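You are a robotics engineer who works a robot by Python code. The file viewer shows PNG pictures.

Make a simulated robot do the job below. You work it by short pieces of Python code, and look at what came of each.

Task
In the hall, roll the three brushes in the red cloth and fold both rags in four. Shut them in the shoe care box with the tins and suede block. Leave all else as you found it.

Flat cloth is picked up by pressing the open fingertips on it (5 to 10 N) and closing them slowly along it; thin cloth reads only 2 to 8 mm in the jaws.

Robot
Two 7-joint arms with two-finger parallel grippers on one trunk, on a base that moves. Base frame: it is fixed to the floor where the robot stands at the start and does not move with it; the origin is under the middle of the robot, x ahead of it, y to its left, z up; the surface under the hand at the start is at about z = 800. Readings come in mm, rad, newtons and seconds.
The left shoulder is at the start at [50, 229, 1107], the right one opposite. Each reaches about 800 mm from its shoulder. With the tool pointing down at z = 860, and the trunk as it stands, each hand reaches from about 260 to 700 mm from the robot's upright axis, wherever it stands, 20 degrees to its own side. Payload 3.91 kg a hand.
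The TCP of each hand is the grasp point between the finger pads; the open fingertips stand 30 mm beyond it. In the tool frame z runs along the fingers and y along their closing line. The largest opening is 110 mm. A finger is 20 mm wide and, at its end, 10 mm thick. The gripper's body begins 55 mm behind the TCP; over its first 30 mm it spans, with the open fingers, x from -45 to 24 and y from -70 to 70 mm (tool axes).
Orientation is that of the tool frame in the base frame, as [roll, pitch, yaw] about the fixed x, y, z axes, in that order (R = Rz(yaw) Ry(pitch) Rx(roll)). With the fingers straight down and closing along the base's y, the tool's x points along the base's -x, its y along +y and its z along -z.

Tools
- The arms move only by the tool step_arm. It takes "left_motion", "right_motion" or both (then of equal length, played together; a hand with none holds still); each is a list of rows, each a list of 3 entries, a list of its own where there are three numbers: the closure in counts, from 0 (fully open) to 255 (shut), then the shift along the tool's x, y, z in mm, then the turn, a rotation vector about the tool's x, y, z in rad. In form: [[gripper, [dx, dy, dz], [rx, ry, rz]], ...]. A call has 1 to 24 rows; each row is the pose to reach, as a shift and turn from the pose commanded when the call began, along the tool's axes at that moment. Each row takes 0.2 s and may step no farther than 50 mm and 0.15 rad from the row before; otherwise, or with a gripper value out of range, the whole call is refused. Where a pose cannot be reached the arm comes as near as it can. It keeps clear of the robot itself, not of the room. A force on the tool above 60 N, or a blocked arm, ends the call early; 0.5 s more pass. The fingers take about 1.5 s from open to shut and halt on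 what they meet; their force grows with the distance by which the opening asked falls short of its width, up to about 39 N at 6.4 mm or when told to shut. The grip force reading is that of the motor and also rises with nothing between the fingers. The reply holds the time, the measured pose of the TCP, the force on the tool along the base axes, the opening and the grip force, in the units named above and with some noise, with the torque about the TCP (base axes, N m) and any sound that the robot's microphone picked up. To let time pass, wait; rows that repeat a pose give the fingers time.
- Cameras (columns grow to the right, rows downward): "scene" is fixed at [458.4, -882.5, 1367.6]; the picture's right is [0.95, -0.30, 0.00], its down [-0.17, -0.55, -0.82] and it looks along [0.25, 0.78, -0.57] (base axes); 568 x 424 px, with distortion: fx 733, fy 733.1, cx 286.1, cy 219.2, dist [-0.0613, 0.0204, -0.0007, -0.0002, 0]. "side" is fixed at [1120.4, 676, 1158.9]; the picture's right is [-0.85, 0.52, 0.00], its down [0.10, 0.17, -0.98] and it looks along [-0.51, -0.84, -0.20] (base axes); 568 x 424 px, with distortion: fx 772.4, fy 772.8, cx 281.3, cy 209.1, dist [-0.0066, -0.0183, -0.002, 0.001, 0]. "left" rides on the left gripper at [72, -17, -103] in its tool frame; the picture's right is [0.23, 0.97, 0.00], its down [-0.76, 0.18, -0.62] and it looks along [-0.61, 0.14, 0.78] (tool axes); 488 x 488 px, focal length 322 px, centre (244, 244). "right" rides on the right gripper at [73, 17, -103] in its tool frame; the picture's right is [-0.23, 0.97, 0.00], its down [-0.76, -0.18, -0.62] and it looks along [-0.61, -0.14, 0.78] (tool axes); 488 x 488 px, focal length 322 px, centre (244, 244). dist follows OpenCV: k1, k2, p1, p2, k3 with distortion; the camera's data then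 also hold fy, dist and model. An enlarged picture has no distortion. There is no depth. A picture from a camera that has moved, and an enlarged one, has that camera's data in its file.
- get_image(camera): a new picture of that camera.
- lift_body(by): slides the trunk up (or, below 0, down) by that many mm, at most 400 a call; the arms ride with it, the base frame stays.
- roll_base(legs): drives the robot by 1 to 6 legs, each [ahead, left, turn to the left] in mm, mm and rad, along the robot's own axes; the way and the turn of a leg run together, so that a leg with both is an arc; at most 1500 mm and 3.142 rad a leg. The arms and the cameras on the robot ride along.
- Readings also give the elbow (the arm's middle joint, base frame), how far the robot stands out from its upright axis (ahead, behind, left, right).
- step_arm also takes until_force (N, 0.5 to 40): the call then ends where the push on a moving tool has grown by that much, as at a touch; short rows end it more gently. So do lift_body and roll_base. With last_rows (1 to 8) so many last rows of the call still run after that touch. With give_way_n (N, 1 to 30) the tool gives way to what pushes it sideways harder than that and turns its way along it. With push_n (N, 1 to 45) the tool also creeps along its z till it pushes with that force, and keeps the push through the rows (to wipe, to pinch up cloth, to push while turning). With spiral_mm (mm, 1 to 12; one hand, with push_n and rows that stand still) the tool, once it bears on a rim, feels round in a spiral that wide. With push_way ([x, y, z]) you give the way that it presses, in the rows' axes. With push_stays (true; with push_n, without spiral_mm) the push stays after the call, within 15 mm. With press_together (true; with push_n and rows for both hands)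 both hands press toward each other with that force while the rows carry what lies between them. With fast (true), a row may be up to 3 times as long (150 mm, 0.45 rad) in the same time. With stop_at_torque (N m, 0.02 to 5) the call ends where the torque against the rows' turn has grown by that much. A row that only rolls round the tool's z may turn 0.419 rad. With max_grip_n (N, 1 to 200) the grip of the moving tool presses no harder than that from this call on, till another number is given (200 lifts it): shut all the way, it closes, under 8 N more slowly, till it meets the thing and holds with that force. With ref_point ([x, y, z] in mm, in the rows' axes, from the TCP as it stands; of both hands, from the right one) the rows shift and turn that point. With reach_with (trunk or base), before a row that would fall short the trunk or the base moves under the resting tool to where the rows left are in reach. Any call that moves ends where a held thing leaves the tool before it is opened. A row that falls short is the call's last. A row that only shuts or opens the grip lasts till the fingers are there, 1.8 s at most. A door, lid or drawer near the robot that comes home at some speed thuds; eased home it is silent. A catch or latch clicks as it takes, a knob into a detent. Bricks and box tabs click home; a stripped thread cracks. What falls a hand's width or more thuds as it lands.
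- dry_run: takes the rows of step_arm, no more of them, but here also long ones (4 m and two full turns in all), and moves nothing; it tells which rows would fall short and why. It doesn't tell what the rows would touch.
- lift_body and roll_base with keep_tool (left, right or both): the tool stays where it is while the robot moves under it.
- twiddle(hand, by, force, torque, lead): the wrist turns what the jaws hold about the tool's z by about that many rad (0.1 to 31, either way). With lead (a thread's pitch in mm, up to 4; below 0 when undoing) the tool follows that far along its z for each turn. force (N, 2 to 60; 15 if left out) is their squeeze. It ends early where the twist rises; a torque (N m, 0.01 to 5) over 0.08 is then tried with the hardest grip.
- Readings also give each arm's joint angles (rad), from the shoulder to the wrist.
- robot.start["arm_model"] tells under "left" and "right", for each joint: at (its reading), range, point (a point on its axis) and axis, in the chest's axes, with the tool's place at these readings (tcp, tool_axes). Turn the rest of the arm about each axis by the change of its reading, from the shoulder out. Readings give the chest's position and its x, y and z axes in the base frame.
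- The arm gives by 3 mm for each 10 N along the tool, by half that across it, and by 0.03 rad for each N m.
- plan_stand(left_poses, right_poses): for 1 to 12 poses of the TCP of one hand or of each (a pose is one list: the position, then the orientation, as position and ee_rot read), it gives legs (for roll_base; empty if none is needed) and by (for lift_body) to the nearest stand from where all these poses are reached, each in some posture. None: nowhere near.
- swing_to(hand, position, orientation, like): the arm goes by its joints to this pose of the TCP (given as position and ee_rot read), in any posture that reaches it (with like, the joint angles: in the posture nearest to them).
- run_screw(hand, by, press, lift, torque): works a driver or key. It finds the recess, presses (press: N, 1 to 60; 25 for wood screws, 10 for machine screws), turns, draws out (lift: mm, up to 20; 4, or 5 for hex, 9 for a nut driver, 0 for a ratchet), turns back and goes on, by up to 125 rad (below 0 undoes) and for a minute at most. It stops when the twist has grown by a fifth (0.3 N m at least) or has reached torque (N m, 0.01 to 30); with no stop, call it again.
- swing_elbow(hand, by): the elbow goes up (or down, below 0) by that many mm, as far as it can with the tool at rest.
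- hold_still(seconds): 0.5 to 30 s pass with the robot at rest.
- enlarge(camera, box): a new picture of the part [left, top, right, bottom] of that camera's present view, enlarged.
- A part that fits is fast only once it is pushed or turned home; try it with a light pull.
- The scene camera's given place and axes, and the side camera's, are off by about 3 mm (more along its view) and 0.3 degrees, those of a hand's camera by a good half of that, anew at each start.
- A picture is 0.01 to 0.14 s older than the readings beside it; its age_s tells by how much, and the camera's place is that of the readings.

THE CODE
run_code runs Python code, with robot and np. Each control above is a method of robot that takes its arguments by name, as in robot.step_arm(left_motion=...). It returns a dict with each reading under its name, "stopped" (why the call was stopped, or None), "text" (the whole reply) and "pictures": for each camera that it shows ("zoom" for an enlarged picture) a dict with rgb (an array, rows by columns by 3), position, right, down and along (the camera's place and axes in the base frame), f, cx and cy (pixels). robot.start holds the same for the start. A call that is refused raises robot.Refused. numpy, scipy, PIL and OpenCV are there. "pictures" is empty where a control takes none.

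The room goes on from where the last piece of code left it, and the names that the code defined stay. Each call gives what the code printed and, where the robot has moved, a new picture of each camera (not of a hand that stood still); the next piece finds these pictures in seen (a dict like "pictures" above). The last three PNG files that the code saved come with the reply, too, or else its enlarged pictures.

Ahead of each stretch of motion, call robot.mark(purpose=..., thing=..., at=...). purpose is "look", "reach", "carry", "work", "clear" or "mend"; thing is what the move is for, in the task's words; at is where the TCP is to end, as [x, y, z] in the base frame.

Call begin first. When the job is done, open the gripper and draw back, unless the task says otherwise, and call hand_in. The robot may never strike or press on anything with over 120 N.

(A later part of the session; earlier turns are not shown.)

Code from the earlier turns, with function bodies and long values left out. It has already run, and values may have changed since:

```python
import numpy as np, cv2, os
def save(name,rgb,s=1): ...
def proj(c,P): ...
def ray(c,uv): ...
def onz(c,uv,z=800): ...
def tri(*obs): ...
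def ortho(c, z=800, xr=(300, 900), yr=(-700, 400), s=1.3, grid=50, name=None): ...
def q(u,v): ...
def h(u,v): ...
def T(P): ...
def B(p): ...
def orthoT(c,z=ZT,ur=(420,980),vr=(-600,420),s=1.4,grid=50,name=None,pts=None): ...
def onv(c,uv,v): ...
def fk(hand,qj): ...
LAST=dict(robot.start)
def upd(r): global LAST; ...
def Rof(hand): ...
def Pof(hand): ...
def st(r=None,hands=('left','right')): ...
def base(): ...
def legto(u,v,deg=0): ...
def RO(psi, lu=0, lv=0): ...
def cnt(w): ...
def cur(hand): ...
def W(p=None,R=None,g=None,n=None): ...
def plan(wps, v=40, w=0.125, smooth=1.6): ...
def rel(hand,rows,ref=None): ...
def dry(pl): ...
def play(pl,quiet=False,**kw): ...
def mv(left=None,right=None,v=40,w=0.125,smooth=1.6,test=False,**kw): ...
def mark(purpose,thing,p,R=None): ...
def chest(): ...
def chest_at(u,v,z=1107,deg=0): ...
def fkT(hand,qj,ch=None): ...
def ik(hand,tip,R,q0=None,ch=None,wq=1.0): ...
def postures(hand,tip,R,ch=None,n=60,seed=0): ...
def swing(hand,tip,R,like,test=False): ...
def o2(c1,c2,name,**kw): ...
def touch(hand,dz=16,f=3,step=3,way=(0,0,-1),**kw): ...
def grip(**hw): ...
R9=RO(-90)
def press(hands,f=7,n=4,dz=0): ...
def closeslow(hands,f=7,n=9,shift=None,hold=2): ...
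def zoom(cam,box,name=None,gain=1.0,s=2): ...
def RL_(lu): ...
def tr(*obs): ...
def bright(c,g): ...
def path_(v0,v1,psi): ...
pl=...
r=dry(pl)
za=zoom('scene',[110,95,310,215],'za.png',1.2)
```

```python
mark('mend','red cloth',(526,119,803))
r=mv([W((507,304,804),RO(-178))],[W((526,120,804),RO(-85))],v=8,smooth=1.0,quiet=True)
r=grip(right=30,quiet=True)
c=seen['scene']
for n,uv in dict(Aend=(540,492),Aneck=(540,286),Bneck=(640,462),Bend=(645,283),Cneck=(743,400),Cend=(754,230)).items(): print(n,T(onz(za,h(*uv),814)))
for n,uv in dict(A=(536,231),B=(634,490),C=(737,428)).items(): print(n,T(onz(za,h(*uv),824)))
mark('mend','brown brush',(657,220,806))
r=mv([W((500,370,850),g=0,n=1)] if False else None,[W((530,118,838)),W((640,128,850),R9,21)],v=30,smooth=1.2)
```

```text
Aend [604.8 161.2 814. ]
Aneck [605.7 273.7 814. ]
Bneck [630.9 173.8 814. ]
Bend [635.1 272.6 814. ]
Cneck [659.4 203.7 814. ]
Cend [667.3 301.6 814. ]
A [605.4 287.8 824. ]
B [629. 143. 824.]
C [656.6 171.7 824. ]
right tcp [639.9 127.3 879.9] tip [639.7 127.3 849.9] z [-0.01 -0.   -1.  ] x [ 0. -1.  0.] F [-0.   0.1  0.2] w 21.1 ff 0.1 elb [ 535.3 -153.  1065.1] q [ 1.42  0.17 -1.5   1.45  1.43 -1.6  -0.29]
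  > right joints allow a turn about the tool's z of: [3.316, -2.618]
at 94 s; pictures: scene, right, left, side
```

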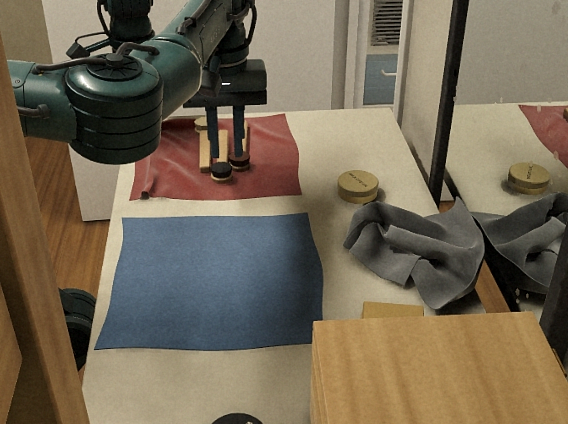

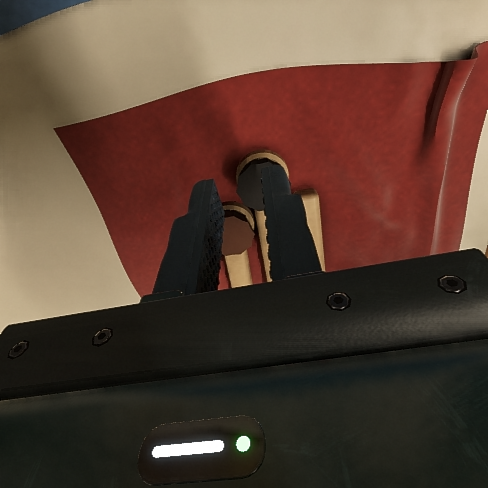

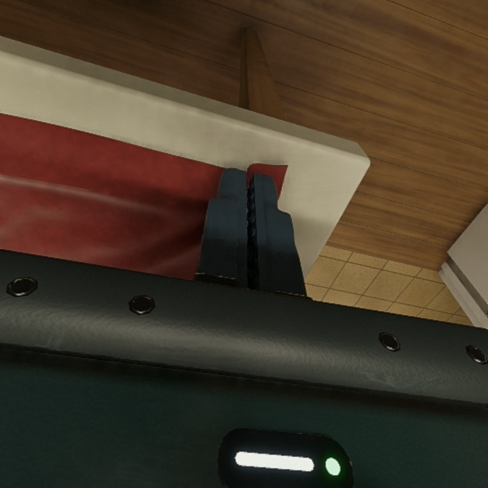

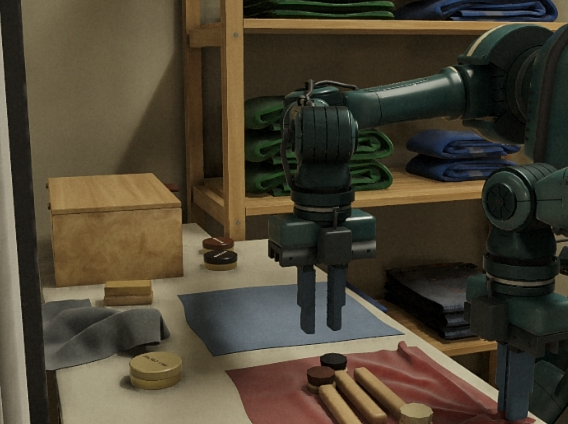

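```python
zr=zoom('right',[170,130,350,310])
orthoT(bright(zr,1.6),z=813,ur=(580,690),vr=(120,260),s=8,grid=10,name='o1.png')
zb=zoom('side',[290,320,520,424],'zb.png',1.6)
```

```text
at 94 s; pictures: o1.png, zb.png
```

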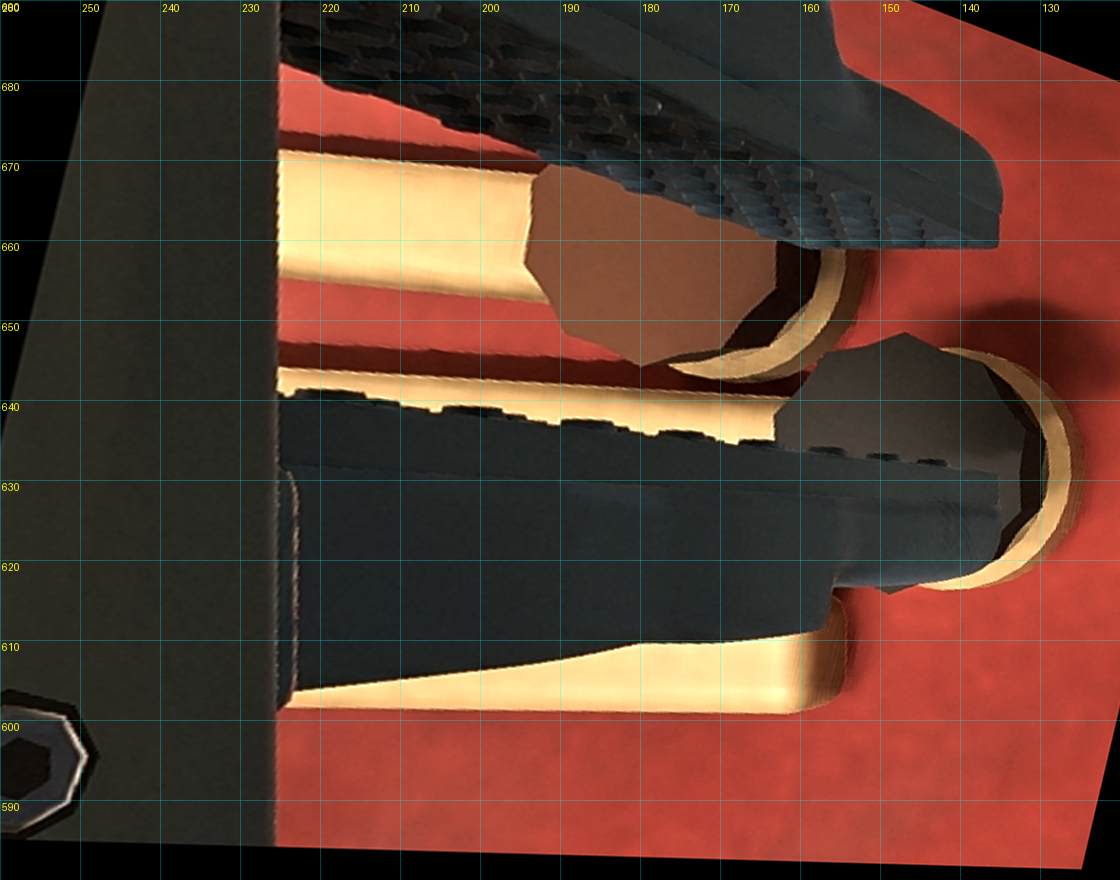

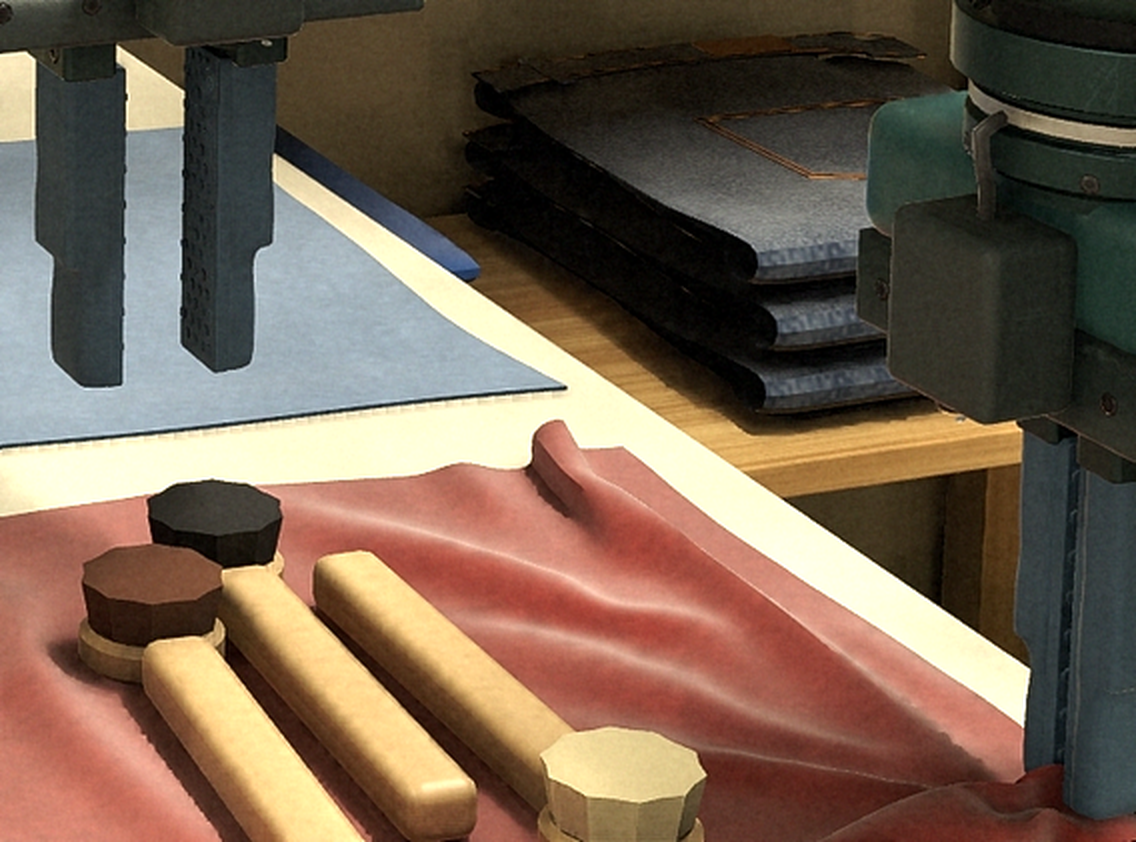

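```python
mark('mend','red cloth',(495,375,850))
grip(left=30,quiet=True)
mark('mend','brown brush',(664.3,224,806))
pl=plan({'left':[W((503,312,835)),W((492,372,850),g=30),W(n=1)],'right':[W((650,160,850),RO(-93),20),W((664.3,224,838),RO(-95),20),W((664.3,224,820))]},v=28,smooth=1.2)
r=dry(pl)
assert 'short' not in r['text']
play(pl)
p,R=cur('right')
r=play({'right':[(np.array([664.3,224,z_]),RO(-95),20) for z_ in (816,812,809,806)]},until_force=3)
```

```text
6 rows; dry: every row is in reach
left tcp [491.8 371.  880.2] tip [491.8 371.2 850.2] z [-0.    0.01 -1.  ] x [-1.   -0.05  0.  ] F [ 0.1 -0.3  0. ] w 29.8 ff 0.1 elb [ 340.1  627.4 1099.9] q [ 1.52  1.27 -1.67  2.37 -1.69  1.49 -1.99]
right tcp [664.3 224.7 850.1] tip [664.4 224.8 820.1] z [ 0.  0. -1.] x [-0.09 -1.   -0.  ] F [0.2 0.  0.2] w 21.1 ff 0.1 elb [ 525.3  -42.7 1057.1] q [ 1.4  -0.19 -1.55  0.96  1.4  -1.52 -0.33]
  > left joints allow a turn about the tool's z of: [0.873, -4.887]
  > right joints allow a turn about the tool's z of: [3.316, -2.618]
STOPPED: stopped in row 4 (right hand): the force on the tool changed by as much as was asked; the commanded pose now lies on the row's line, as far along as the tool got
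right tcp [664.8 223.9 842.8] tip [664.8 223.9 812.8] z [ 0. -0. -1.] x [-0.09 -1.    0.  ] F [ 0.1 -0.1  2.2] w 21.1 ff 0.1 elb [ 524.9  -40.7 1053.1] q [ 1.39 -0.2  -1.55  0.95  1.39 -1.52 -0.33]
  > right joints allow a turn about the tool's z of: [3.316, -2.618]
  > stopped in row 4 (right hand): the force on the tool changed by as much as was asked; the commanded pose now lies on the row's line, as far along as the tool got
at 98 s; pictures: scene, right, left, side
```

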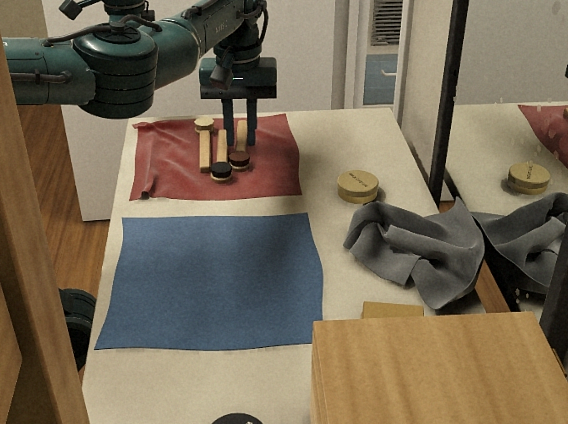

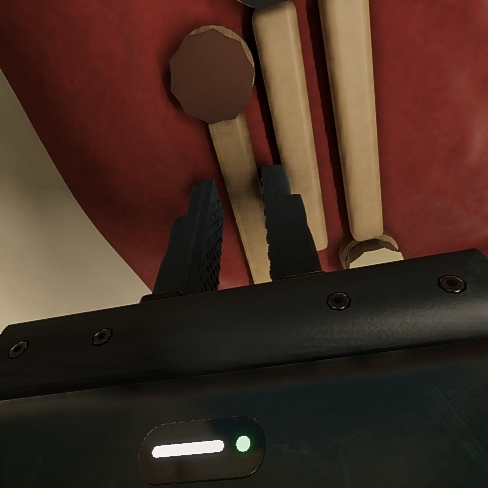

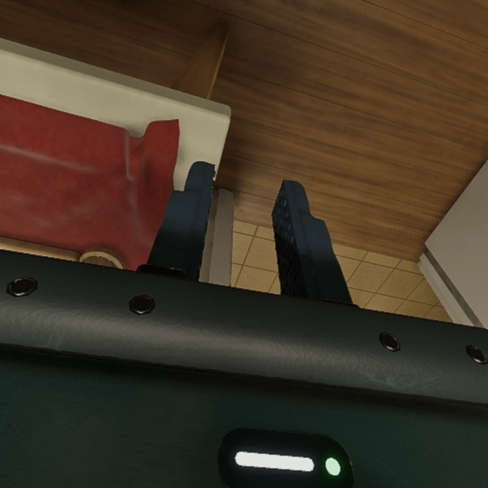

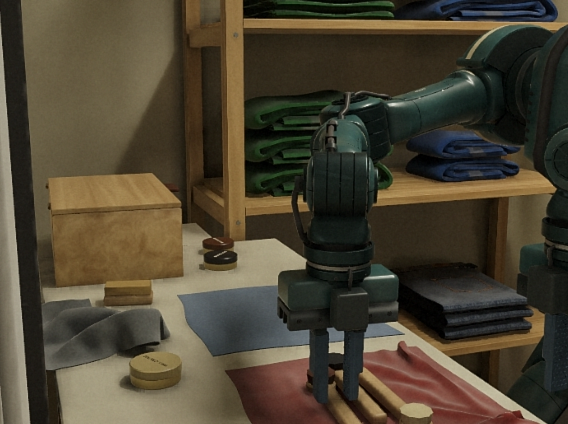

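```python
zr=zoom('right',[170,90,350,270])
orthoT(bright(zr,1.6),z=813,ur=(595,705),vr=(170,290),s=8,grid=10,name='o1.png')
```

```text
at 98 s; pictures: o1.png
```

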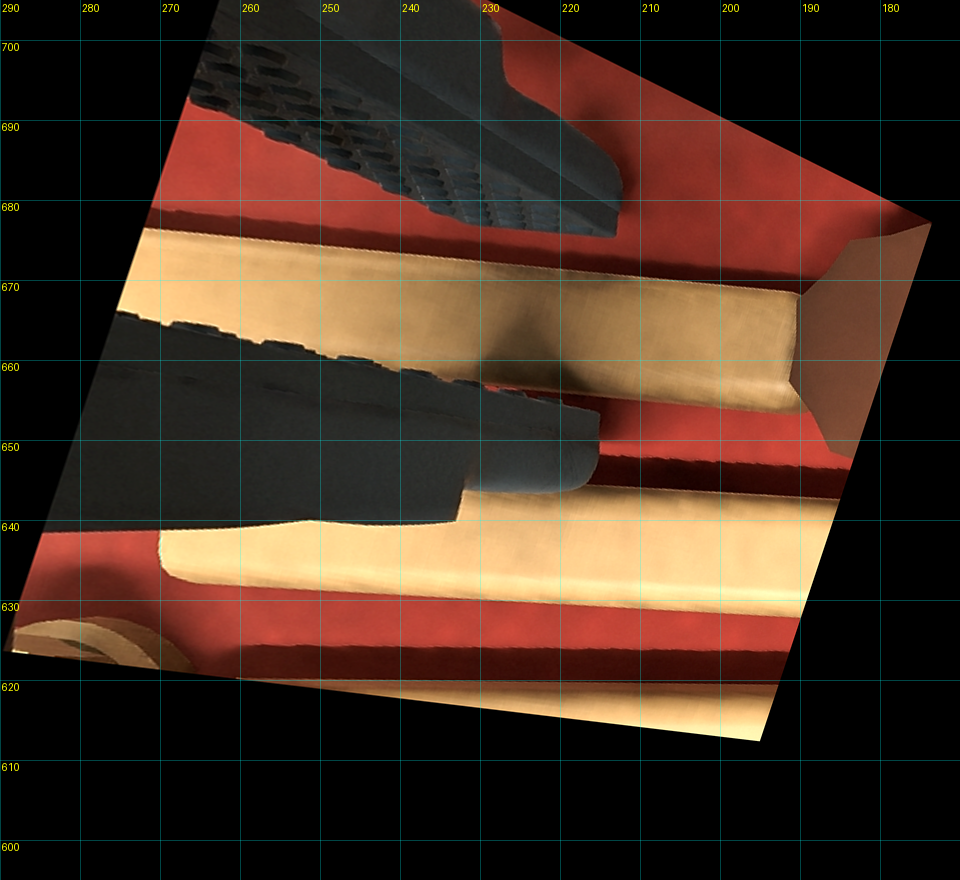

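```python
r=play({'right':[(np.array([666.4,224,815.5]),RO(-94.3),20)]*2},quiet=True)
r=play({'right':[(np.array([666.4,224,z_]),RO(-94.3),20) for z_ in (812,809,806)]},until_force=4)
```

```text
STOPPED: stopped in row 3 (right hand): the force on the tool changed by as much as was asked; the commanded pose now lies on the row's line, as far along as the tool got
right tcp [667.2 224.6 842.5] tip [667.2 224.6 812.5] z [ 0. -0. -1.] x [-0.07 -1.   -0.  ] F [ 0.  -0.1  1.9] w 21.1 ff 0.0 elb [ 523.5  -39.1 1053. ] q [ 1.39 -0.21 -1.55  0.93  1.39 -1.52 -0.36]
  > right joints allow a turn about the tool's z of: [3.316, -2.618]
  > stopped in row 3 (right hand): the force on the tool changed by as much as was asked; the commanded pose now lies on the row's line, as far along as the tool got
at 100 s; pictures: scene, side
```

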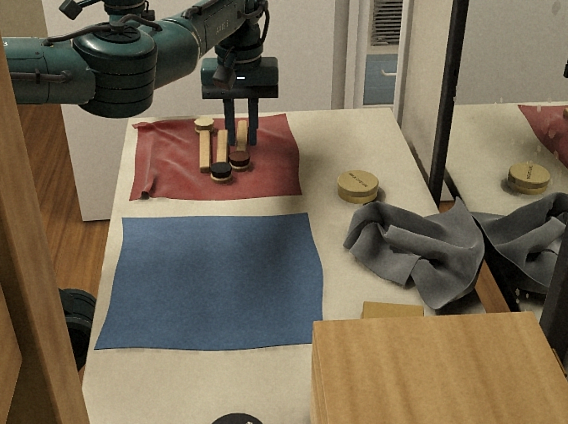

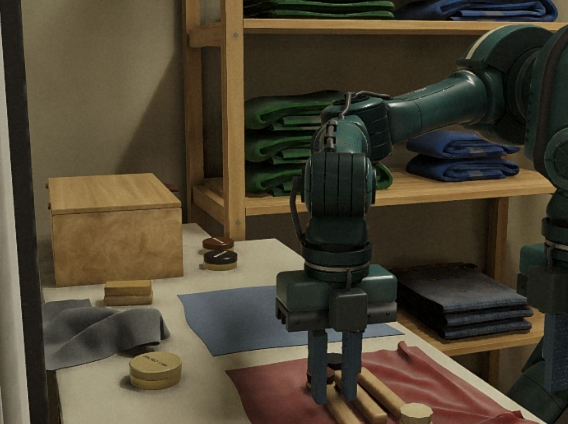

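```python
r=mv(None,[W((667,224,820),RO(-94,10)),W((666.5,224,823.5),RO(-94,25))],v=10,smooth=0.6,quiet=True)
r=play({'right':[(np.array([u_,224,z_]),RO(-94,25),20) for u_,z_ in ((666.3,820.5),(665,818),(663,816),(660,815),(657.5,815))]},until_force=5)
zr=zoom('right',[150,0,400,280])
orthoT(bright(zr,1.6),z=813,ur=(585,705),vr=(140,300),s=6,grid=10,name='o1.png')
```

```text
right tcp [645.5 223.7 841.9] tip [658.2 223.7 814.7] z [ 0.42  0.   -0.91] x [-0.06 -1.   -0.03] F [ 0.3 -0.3  0.4] w 21.1 ff 0.0 elb [ 532.6  -71.8 1059. ] q [ 1.42 -0.1  -1.71  1.41  1.   -1.42  0.09]
  > right joints allow a turn about the tool's z of: [3.491, -3.142]
at 102 s; pictures: scene, right, side, o1.png
```

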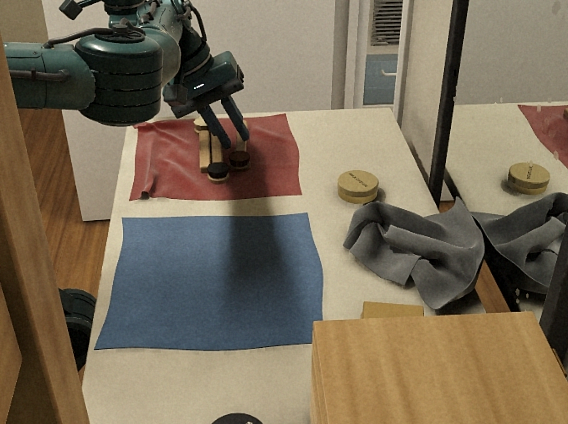

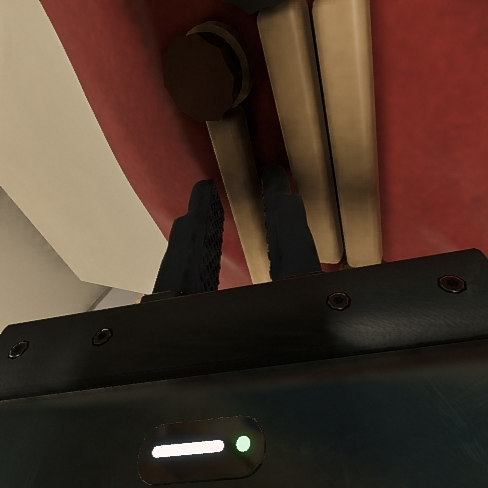

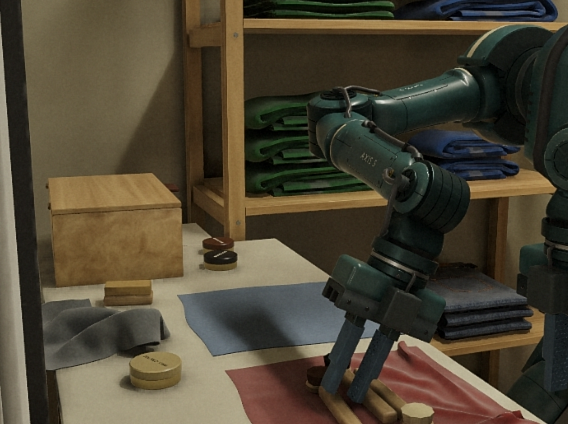

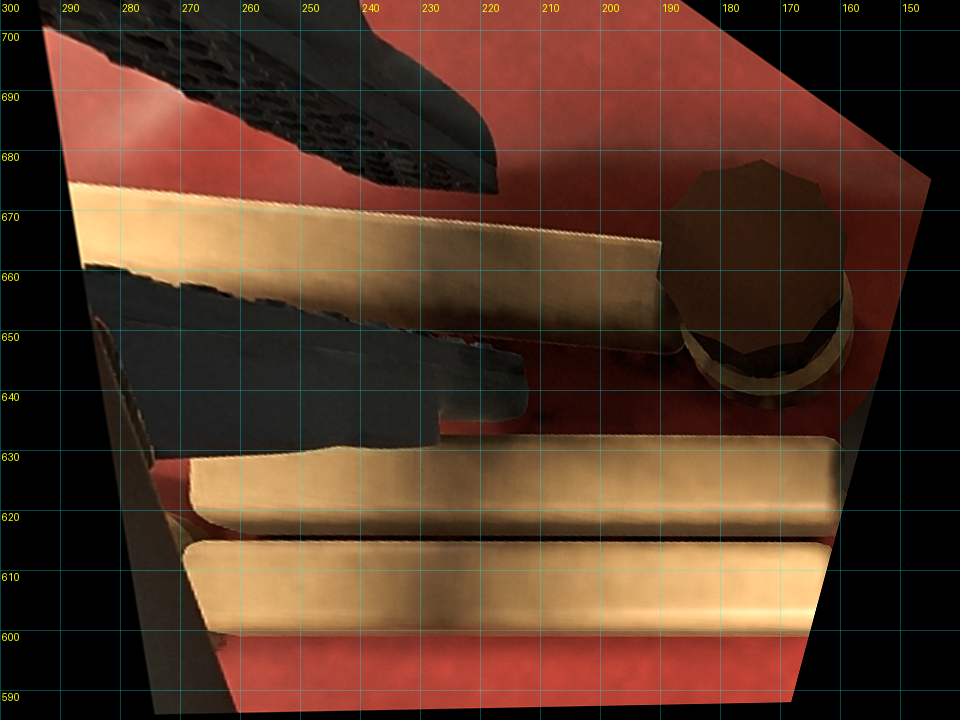

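```python
r=mv(None,[W((660,224,811),RO(-94,12),24),W((660.3,224,806),RO(-94,0),25)],v=8,smooth=0.8,quiet=True)
r=grip(right=0,max_grip_n=18)
if 12<LAST['right_grip_width']<18:
    mark('mend','brown brush',(615,227,822))
    r=mv(None,[W((659,225,838),RO(-93,0,2)),W((616,227,840),RO(-87,0,5)),W((615,227,829))],v=16,smooth=1.0,quiet=True)
    p,R=cur('right')
    r=play({'right':[(np.array([615,227,z_]),RO(-87,0,5),0) for z_ in (826,823.5,821.5,820)]},until_force=1.5)
```

```text
right tcp [660.1 224.2 836.8] tip [660.2 224.1 806.8] z [ 0.   -0.01 -1.  ] x [-0.07 -1.    0.  ] F [ 0.3 -0.1  0.2] w 15.1 ff 15.1 elb [ 524.3  -42.9 1050.1] q [ 1.38 -0.19 -1.56  0.97  1.39 -1.51 -0.33]
  > right joints allow a turn about the tool's z of: [3.316, -2.618]
STOPPED: stopped in row 3 (right hand): the force on the tool changed by as much as was asked; the commanded pose now lies on the row's line, as far along as the tool got
right tcp [615.4 224.  855.7] tip [615.3 226.8 825.8] z [-0.    0.09 -1.  ] x [ 0.06 -0.99 -0.09] F [ 0.3  0.1 -0.4] w 15.1 ff 19.1 elb [ 532.8  -82.  1050.1] q [ 1.39 -0.06 -1.54  1.3   1.4  -1.48 -0.27]
  > right joints allow a turn about the tool's z of: [3.316, -2.618]
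  > stopped in row 3 (right hand): the force on the tool changed by as much as was asked; the commanded pose now lies on the row's line, as far along as the tool got
at 108 s; pictures: scene, right, side
```

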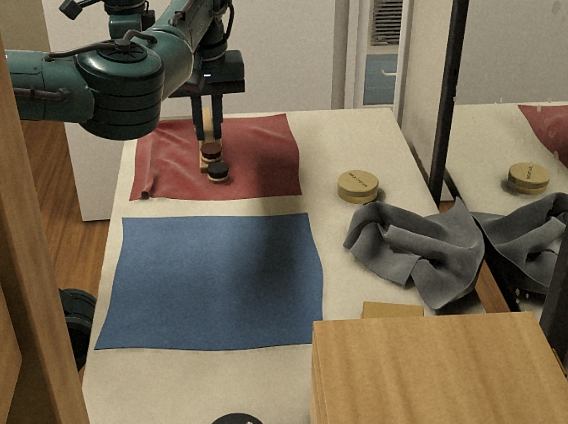

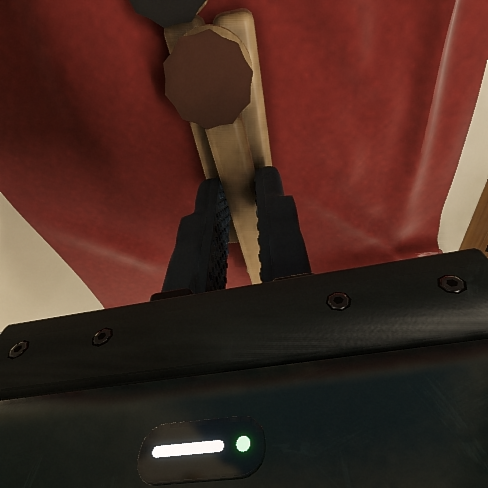

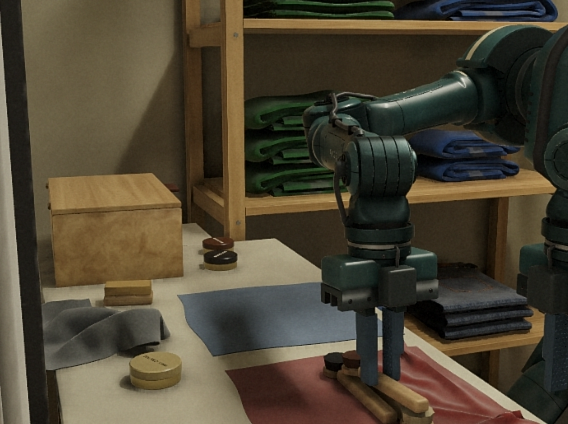

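```python
mark('clear','brown brush',(610,220,862))
grip(right=28,quiet=True,max_grip_n=200)
pl=plan({'right':[W((613,222,860)),W((545,150,858),RO(-140),32),W((503,136,828),RO(180))],
         'left':[W((492,368,850)),W((495,335,845),RO(180),32),W((497,308,828),RO(180))]},v=30)
r=dry(pl)
assert 'short' not in r['text']
mark('reach','red cloth',(503,136,803)); play(pl)
zl=zoom('left',[110,40,370,300]); zr=zoom('right',[110,40,370,300])
o2(bright(zl,1.8),bright(zr,1.6),'o1.png',a=dict(z=802,ur=(470,580),vr=(250,360),s=7,grid=10),b=dict(z=802,ur=(470,580),vr=(80,190),s=7,grid=10))
```

```text
16 rows; dry: every row is in reach
right tcp [502.9 135.8 857.5] tip [503.  135.7 827.5] z [ 0. -0. -1.] x [-1. -0. -0.] F [ 0.4 -0.  -0.2] w 31.2 ff 0.1 elb [ 526.3 -162.2 1023.1] q [ 1.3   0.2  -1.51  1.93  1.32 -1.67  1.71]
left tcp [497.1 308.8 858. ] tip [497.1 308.6 828. ] z [-0.   -0.01 -1.  ] x [-1.  0.  0.] F [0.  0.  0.3] w 32.9 ff 0.0 elb [ 404.7  593.  1084.1] q [ 1.46  1.03 -1.68  2.34 -1.76  1.46 -1.82]
  > left joints allow a turn about the tool's z of: [1.222, -4.887]
  > right joints allow a turn about the tool's z of: [1.396, -4.712]
at 112 s; pictures: scene, right, left, side, o1.png
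```

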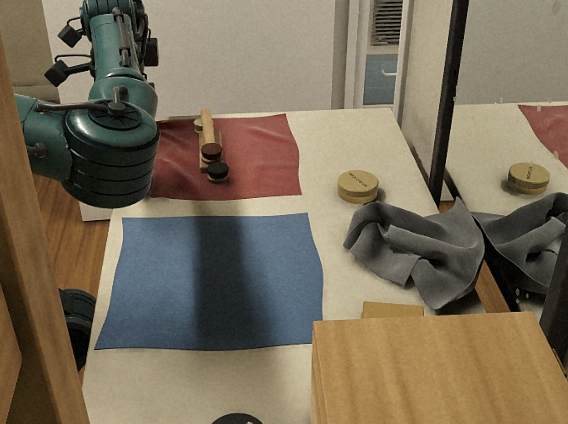

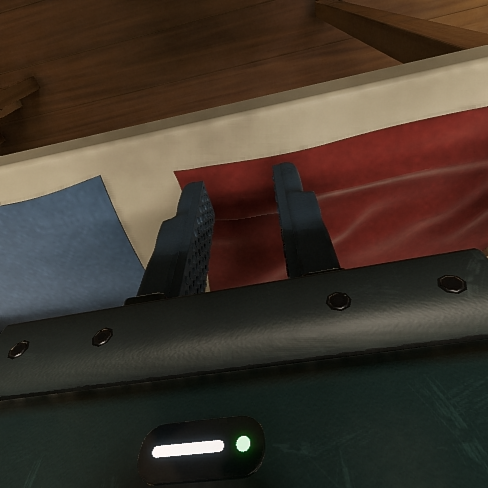

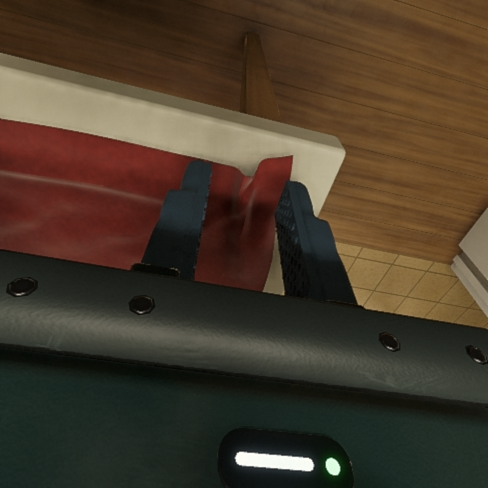

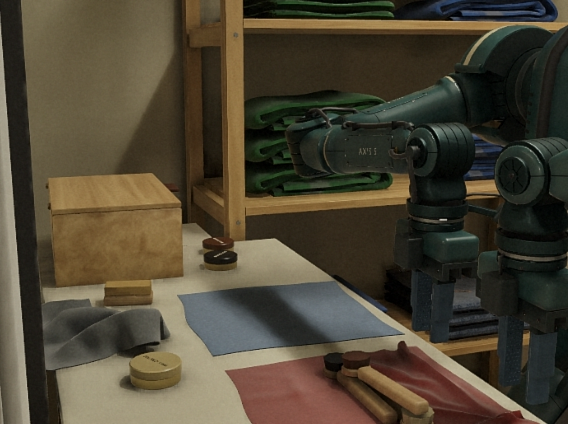

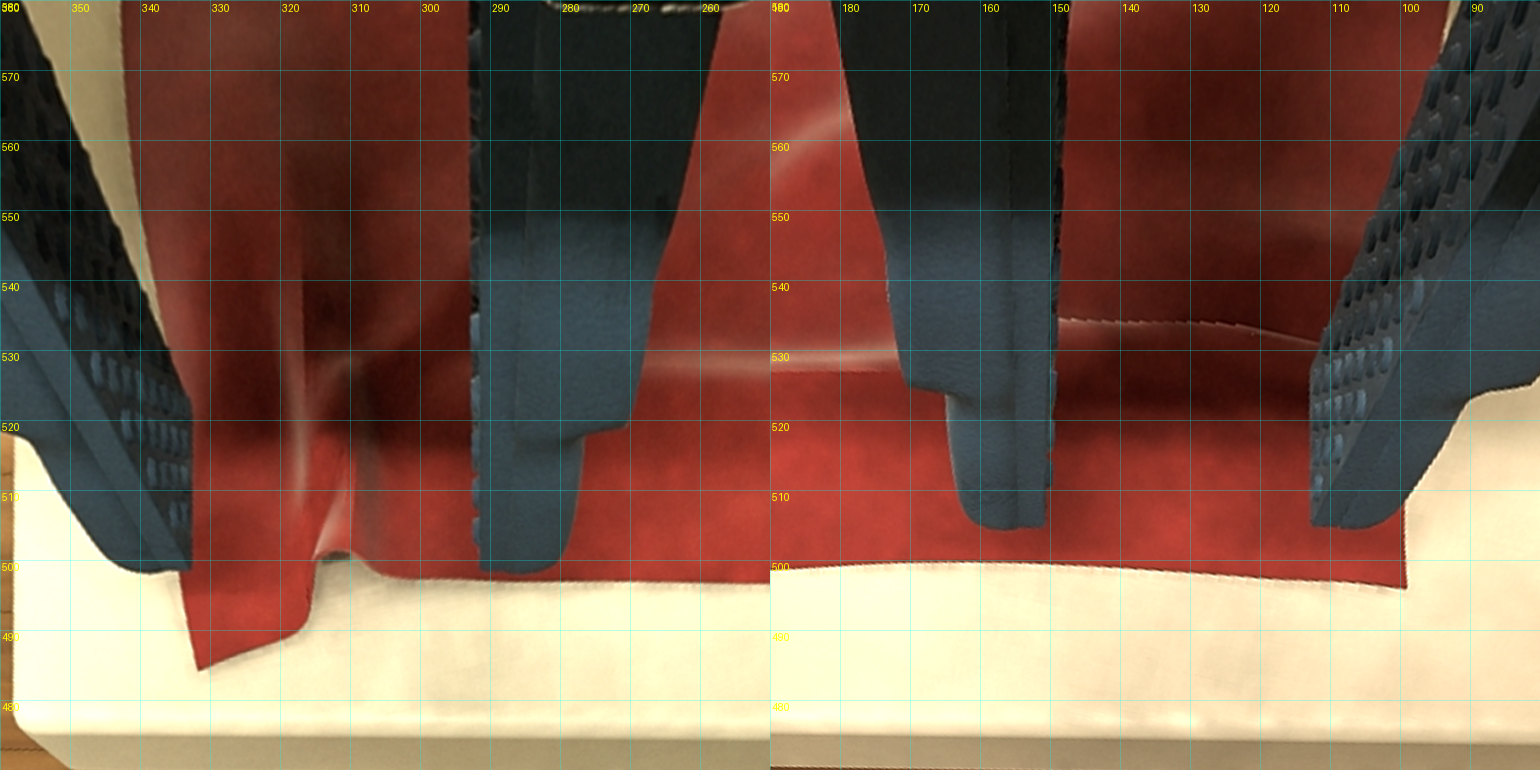

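```python
r=mv([W((494.5,312,806.5),RO(180,-5),22)],[W((497.5,124.5,806.5),RO(180,-5),30)],v=14,smooth=0.8,quiet=True)
r=press(['left','right'],f=6.5,dz=2)
mark('work','red cloth',(497.5,136,801))
r=closeslow(['left','right'],f=6.5,n=8,hold=1,shift={'left':(0,-8,0),'right':(0,12,0)})
zl=zoom('left',[140,60,340,260],'za.png',1.8,1.5); zr=zoom('right',[140,60,340,260],'zb.png',1.6,1.5)
```

```text
left tcp [496.6 311.1 831.7] tip [494.1 311.3 801.8] z [-0.08  0.   -1.  ] x [-1.    0.    0.08] F [0.  0.8 7.7] w 21.1 ff 0.0 elb [ 409.7  588.  1073. ] q [ 1.4   1.01 -1.71  2.26 -1.74  1.44 -1.87]
right tcp [499.9 125.2 831.3] tip [497.5 125.3 801.4] z [-0.08  0.01 -1.  ] x [-1.    0.    0.08] F [1.2 0.5 7.1] w 28.3 ff 0.8 elb [ 518.  -176.3 1005. ] q [ 1.23  0.24 -1.52  1.9   1.33 -1.63  1.65]
  > left joints allow a turn about the tool's z of: [1.047, -4.887]
  > right joints allow a turn about the tool's z of: [1.396, -4.538]
left tcp [496.4 302.8 831.9] tip [493.9 303.1 802. ] z [-0.08  0.01 -1.  ] x [-1.   -0.    0.08] F [0.1 1.6 6.4] w 1.7 ff 39.0 elb [ 416.9  582.4 1071. ] q [ 1.4   0.98 -1.71  2.26 -1.74  1.45 -1.84]
right tcp [500.1 137.  831.4] tip [497.7 136.9 801.5] z [-0.08 -0.   -1.  ] x [-1.   -0.    0.08] F [ 0.5 -1.   4.6] w 1.4 ff 31.0 elb [ 520.3 -162.5 1005.1] q [ 1.23  0.2  -1.53  1.87  1.33 -1.64  1.66]
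  > left joints allow a turn about the tool's z of: [1.047, -4.887]
  > right joints allow a turn about the tool's z of: [1.396, -4.538]
at 116 s; pictures: scene, right, left, side, za.png, zb.png
```

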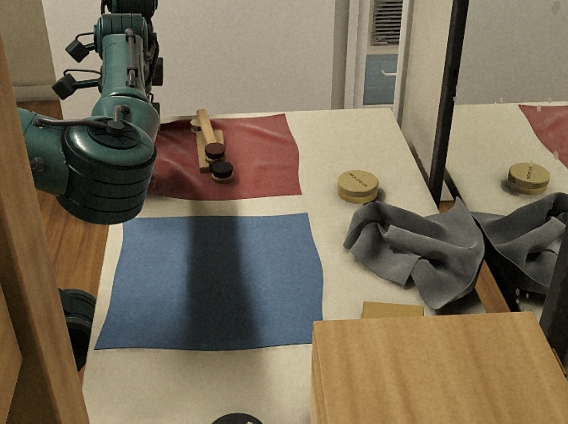

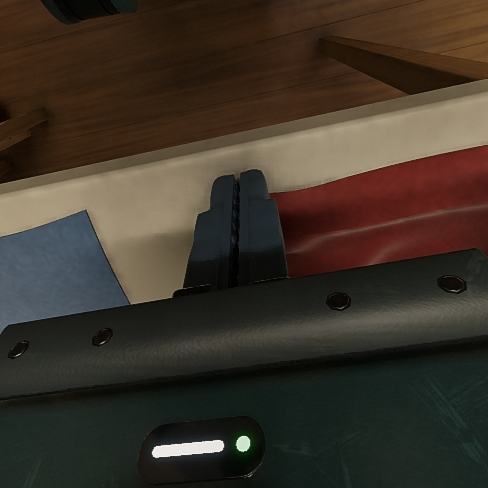

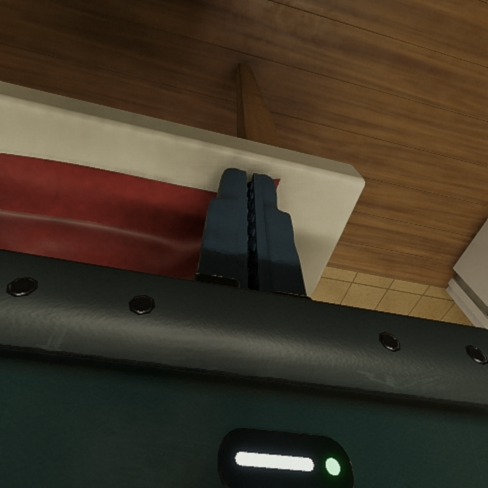

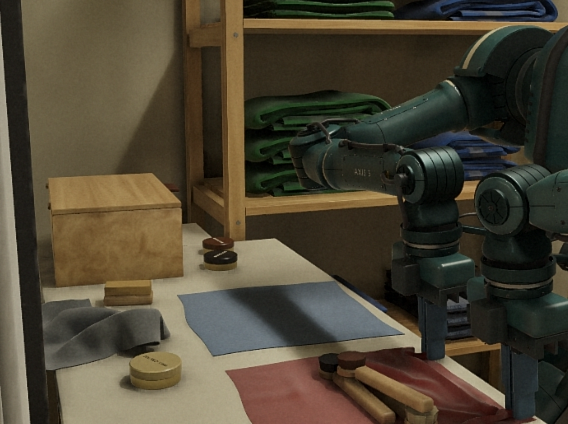

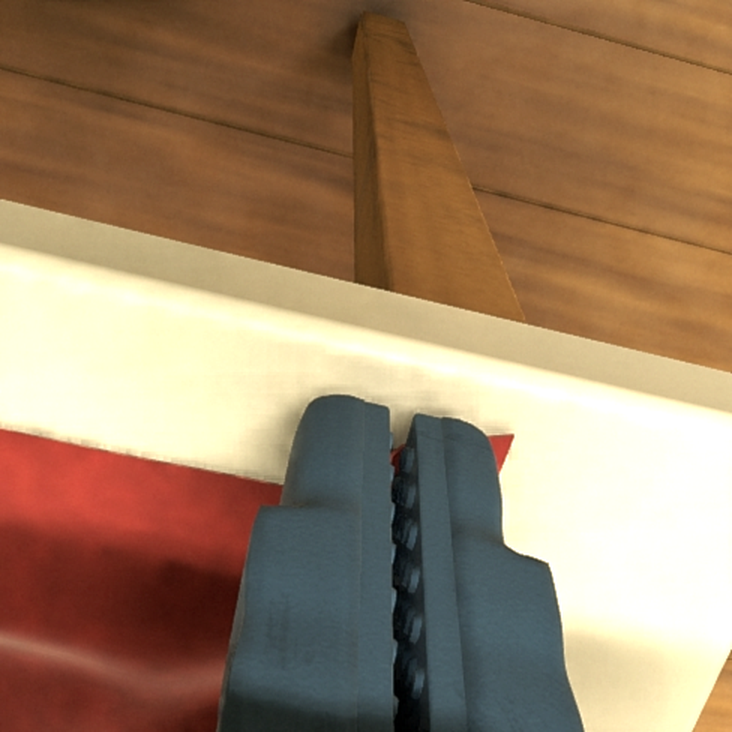

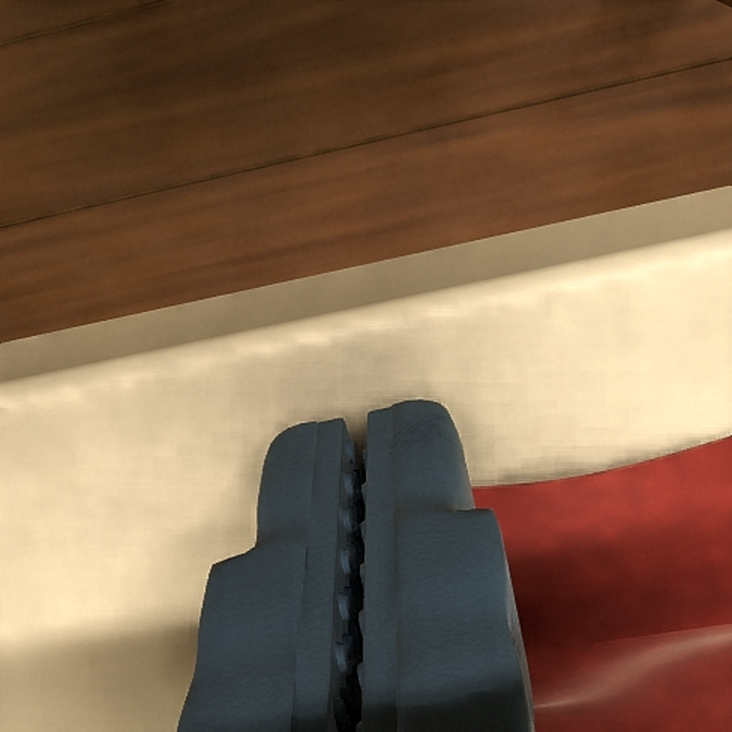

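```python
c=seen['scene']
print('cream',T(onz(c,(200,124),825)),'brown',T(onz(c,(215,147),836)),'black',T(onz(c,(222,166),825)),'Cend',T(onz(c,(200,111),836)))
PR=[W((505,137,826),RO(180,-5)),W((530,137,856),RO(180,-9)),W((578,136,874),RO(180,-15)),W((625,136,860),RO(180,-22)),W((650,136,838),RO(180,-28))]
PL=[W((500,303,824),RO(180,-5)),W((522,303,852),RO(180,-9)),W((562,302,868),RO(180,-15)),W((602,302,858),RO(180,-22)),W((626,302,840),RO(180,-28))]
pl=plan({'right':PR,'left':PL},v=17,smooth=1.5)
r=dry(pl)
assert 'short' not in r['text']
mark('work','red cloth',(650,136,838),RL_(-28)); play(pl)
za=zoom('scene',[150,95,330,215],'za.png',1.2)
zb=zoom('side',[280,300,480,424],'zb.png',1.8)
```

```text
cream [599.  276.9 825. ] brown [621.4 180.6 836. ] black [630.2 143.7 825. ] Cend [599.8 300.5 836. ]
14 rows; dry: every row is in reach
right tcp [663.3 135.1 860.8] tip [649.1 135.1 834.4] z [-0.47  0.   -0.88] x [-0.88  0.    0.47] F [0.5 0.  0.2] w 1.4 ff 30.7 elb [ 529.1  -64.4 1049.1] q [ 1.37 -0.12 -1.44  0.68  1.69 -1.86  0.84]
left tcp [640.7 302.6 863.5] tip [626.5 302.5 837.1] z [-0.47 -0.   -0.88] x [-0.88  0.    0.47] F [0.1 0.4 0.7] w 1.7 ff 39.0 elb [ 498.1  489.1 1072. ] q [ 1.44  0.58 -1.61  1.31 -1.31  1.8  -2.38]
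  > left joints allow a turn about the tool's z of: [0.524, -5.585]
  > right joints allow a turn about the tool's z of: [2.094, -3.84]
at 120 s; pictures: scene, right, left, side, za.png, zb.png
```

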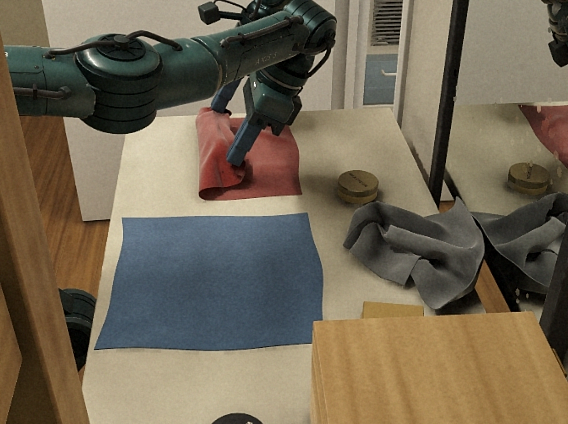

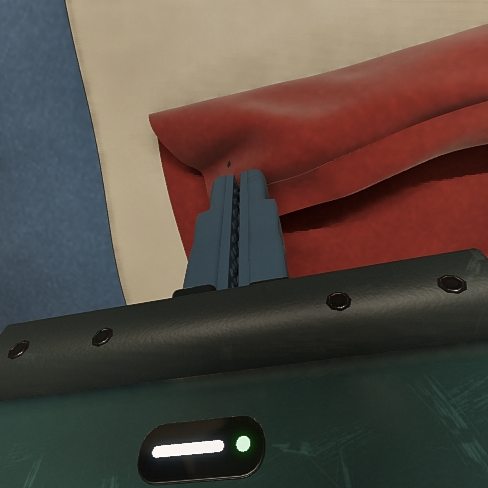

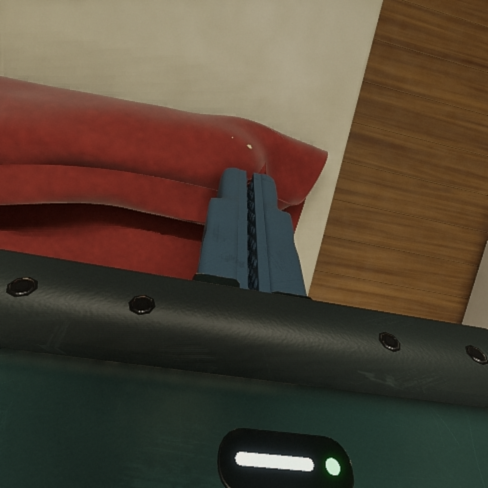

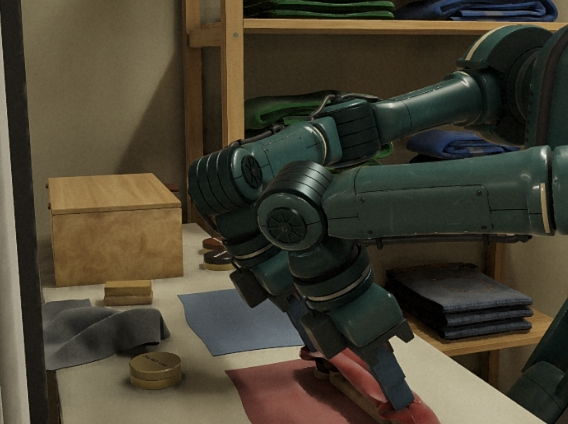

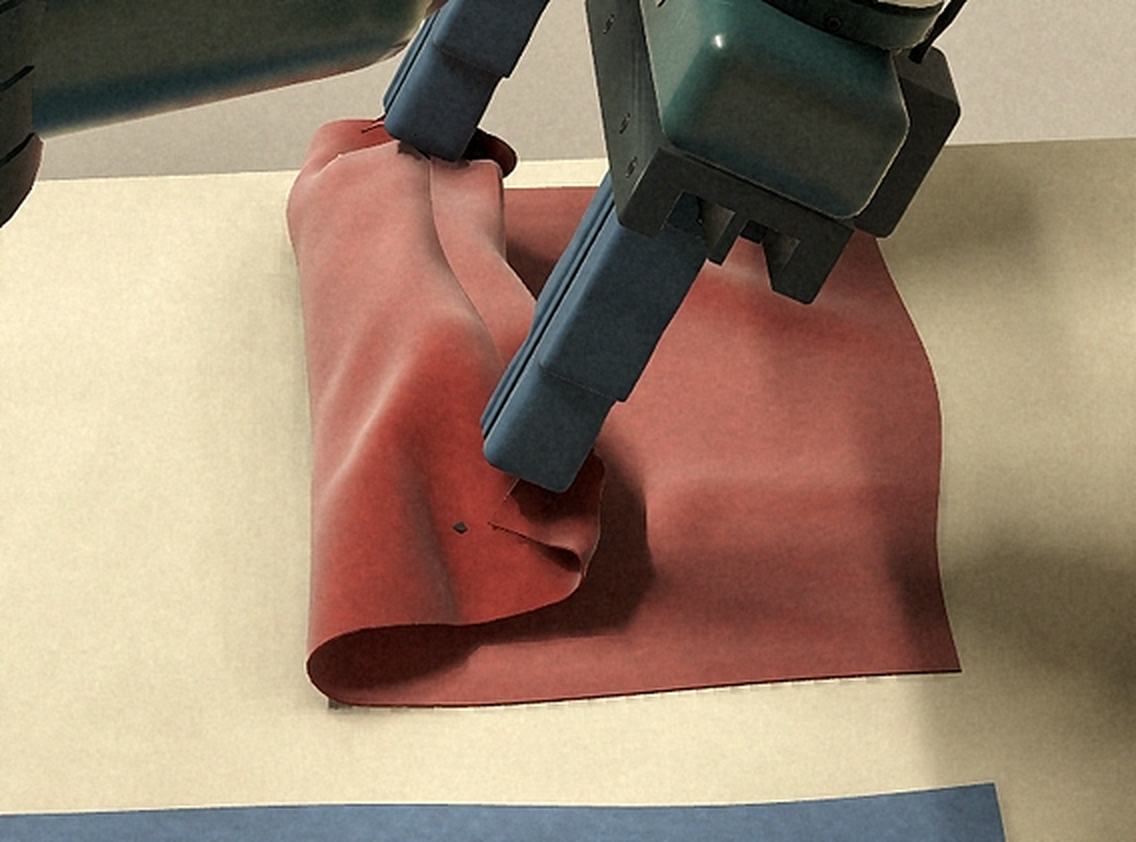

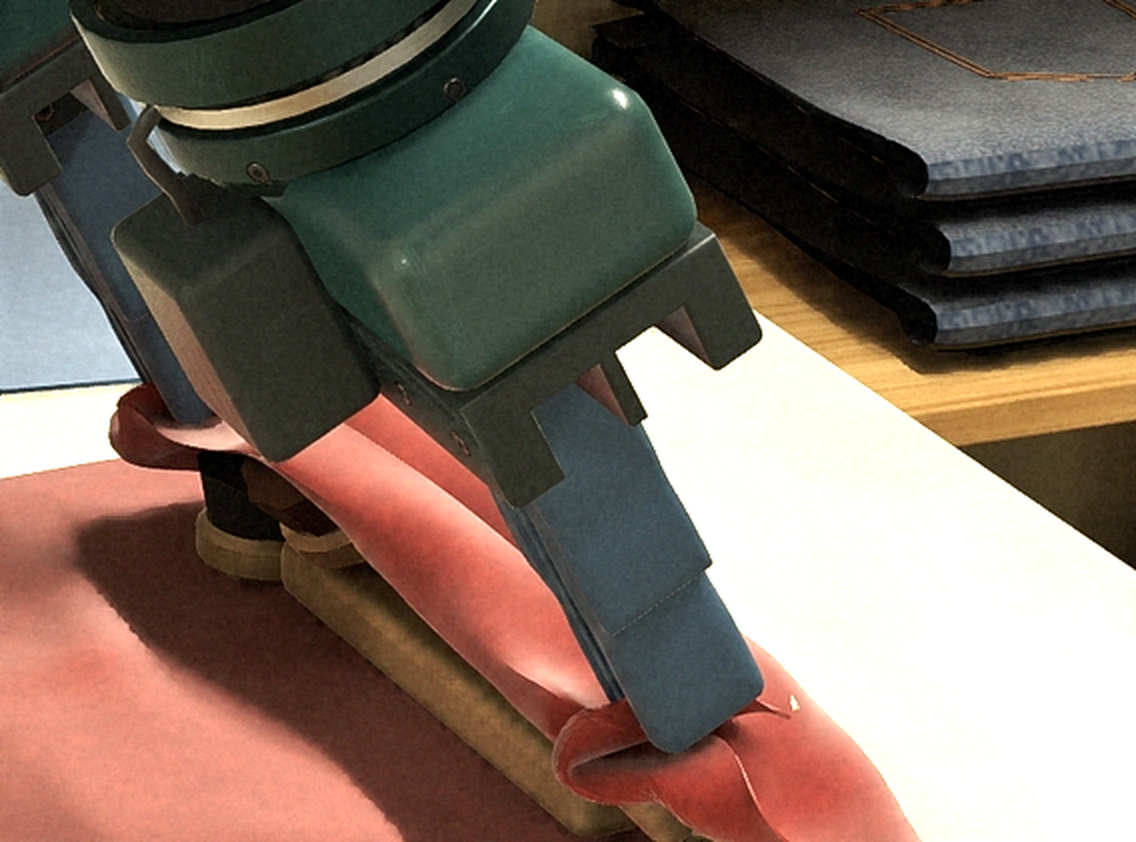

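```python
pl=plan({'right':[W((662,135,843),RO(180,-28)),W((680,135,838),RO(180,-26))],'left':[W((640,303,845),RO(180,-30)),W((657,303,840),RO(180,-32))]},v=8,smooth=1.0)
r=dry(pl)
assert 'short' not in r['text']
mark('work','red cloth',(680,135,838),RL_(-26)); play(pl)
za=zoom('scene',[150,95,330,215],'za.png',1.2)
zb=zoom('side',[260,300,460,424],'zb.png',1.8)
```

```text
6 rows; dry: every row is in reach
right tcp [693.9 135.5 865.4] tip [680.6 135.5 838.5] z [-0.44 -0.   -0.9 ] x [-0.9   0.    0.44] F [ 0.1 -0.2  0.4] w 1.4 ff 31.4 elb [ 516.1   -8.9 1066.9] q [ 1.43 -0.3  -1.46  0.26  1.63 -1.86  0.6 ]
left tcp [672.4 303.2 865.5] tip [656.6 303.2 840. ] z [-0.53 -0.   -0.85] x [-0.85 -0.    0.53] F [-0.1  0.1 -0.2] w 1.7 ff 39.2 elb [ 515.7  454.3 1071. ] q [ 1.45  0.45 -1.62  1.04 -1.3   1.88 -2.52]
  > left joints allow a turn about the tool's z of: [0.349, -5.76]
  > right joints allow a turn about the tool's z of: [2.443, -3.491]
at 121 s; pictures: scene, right, left, side, za.png, zb.png
```

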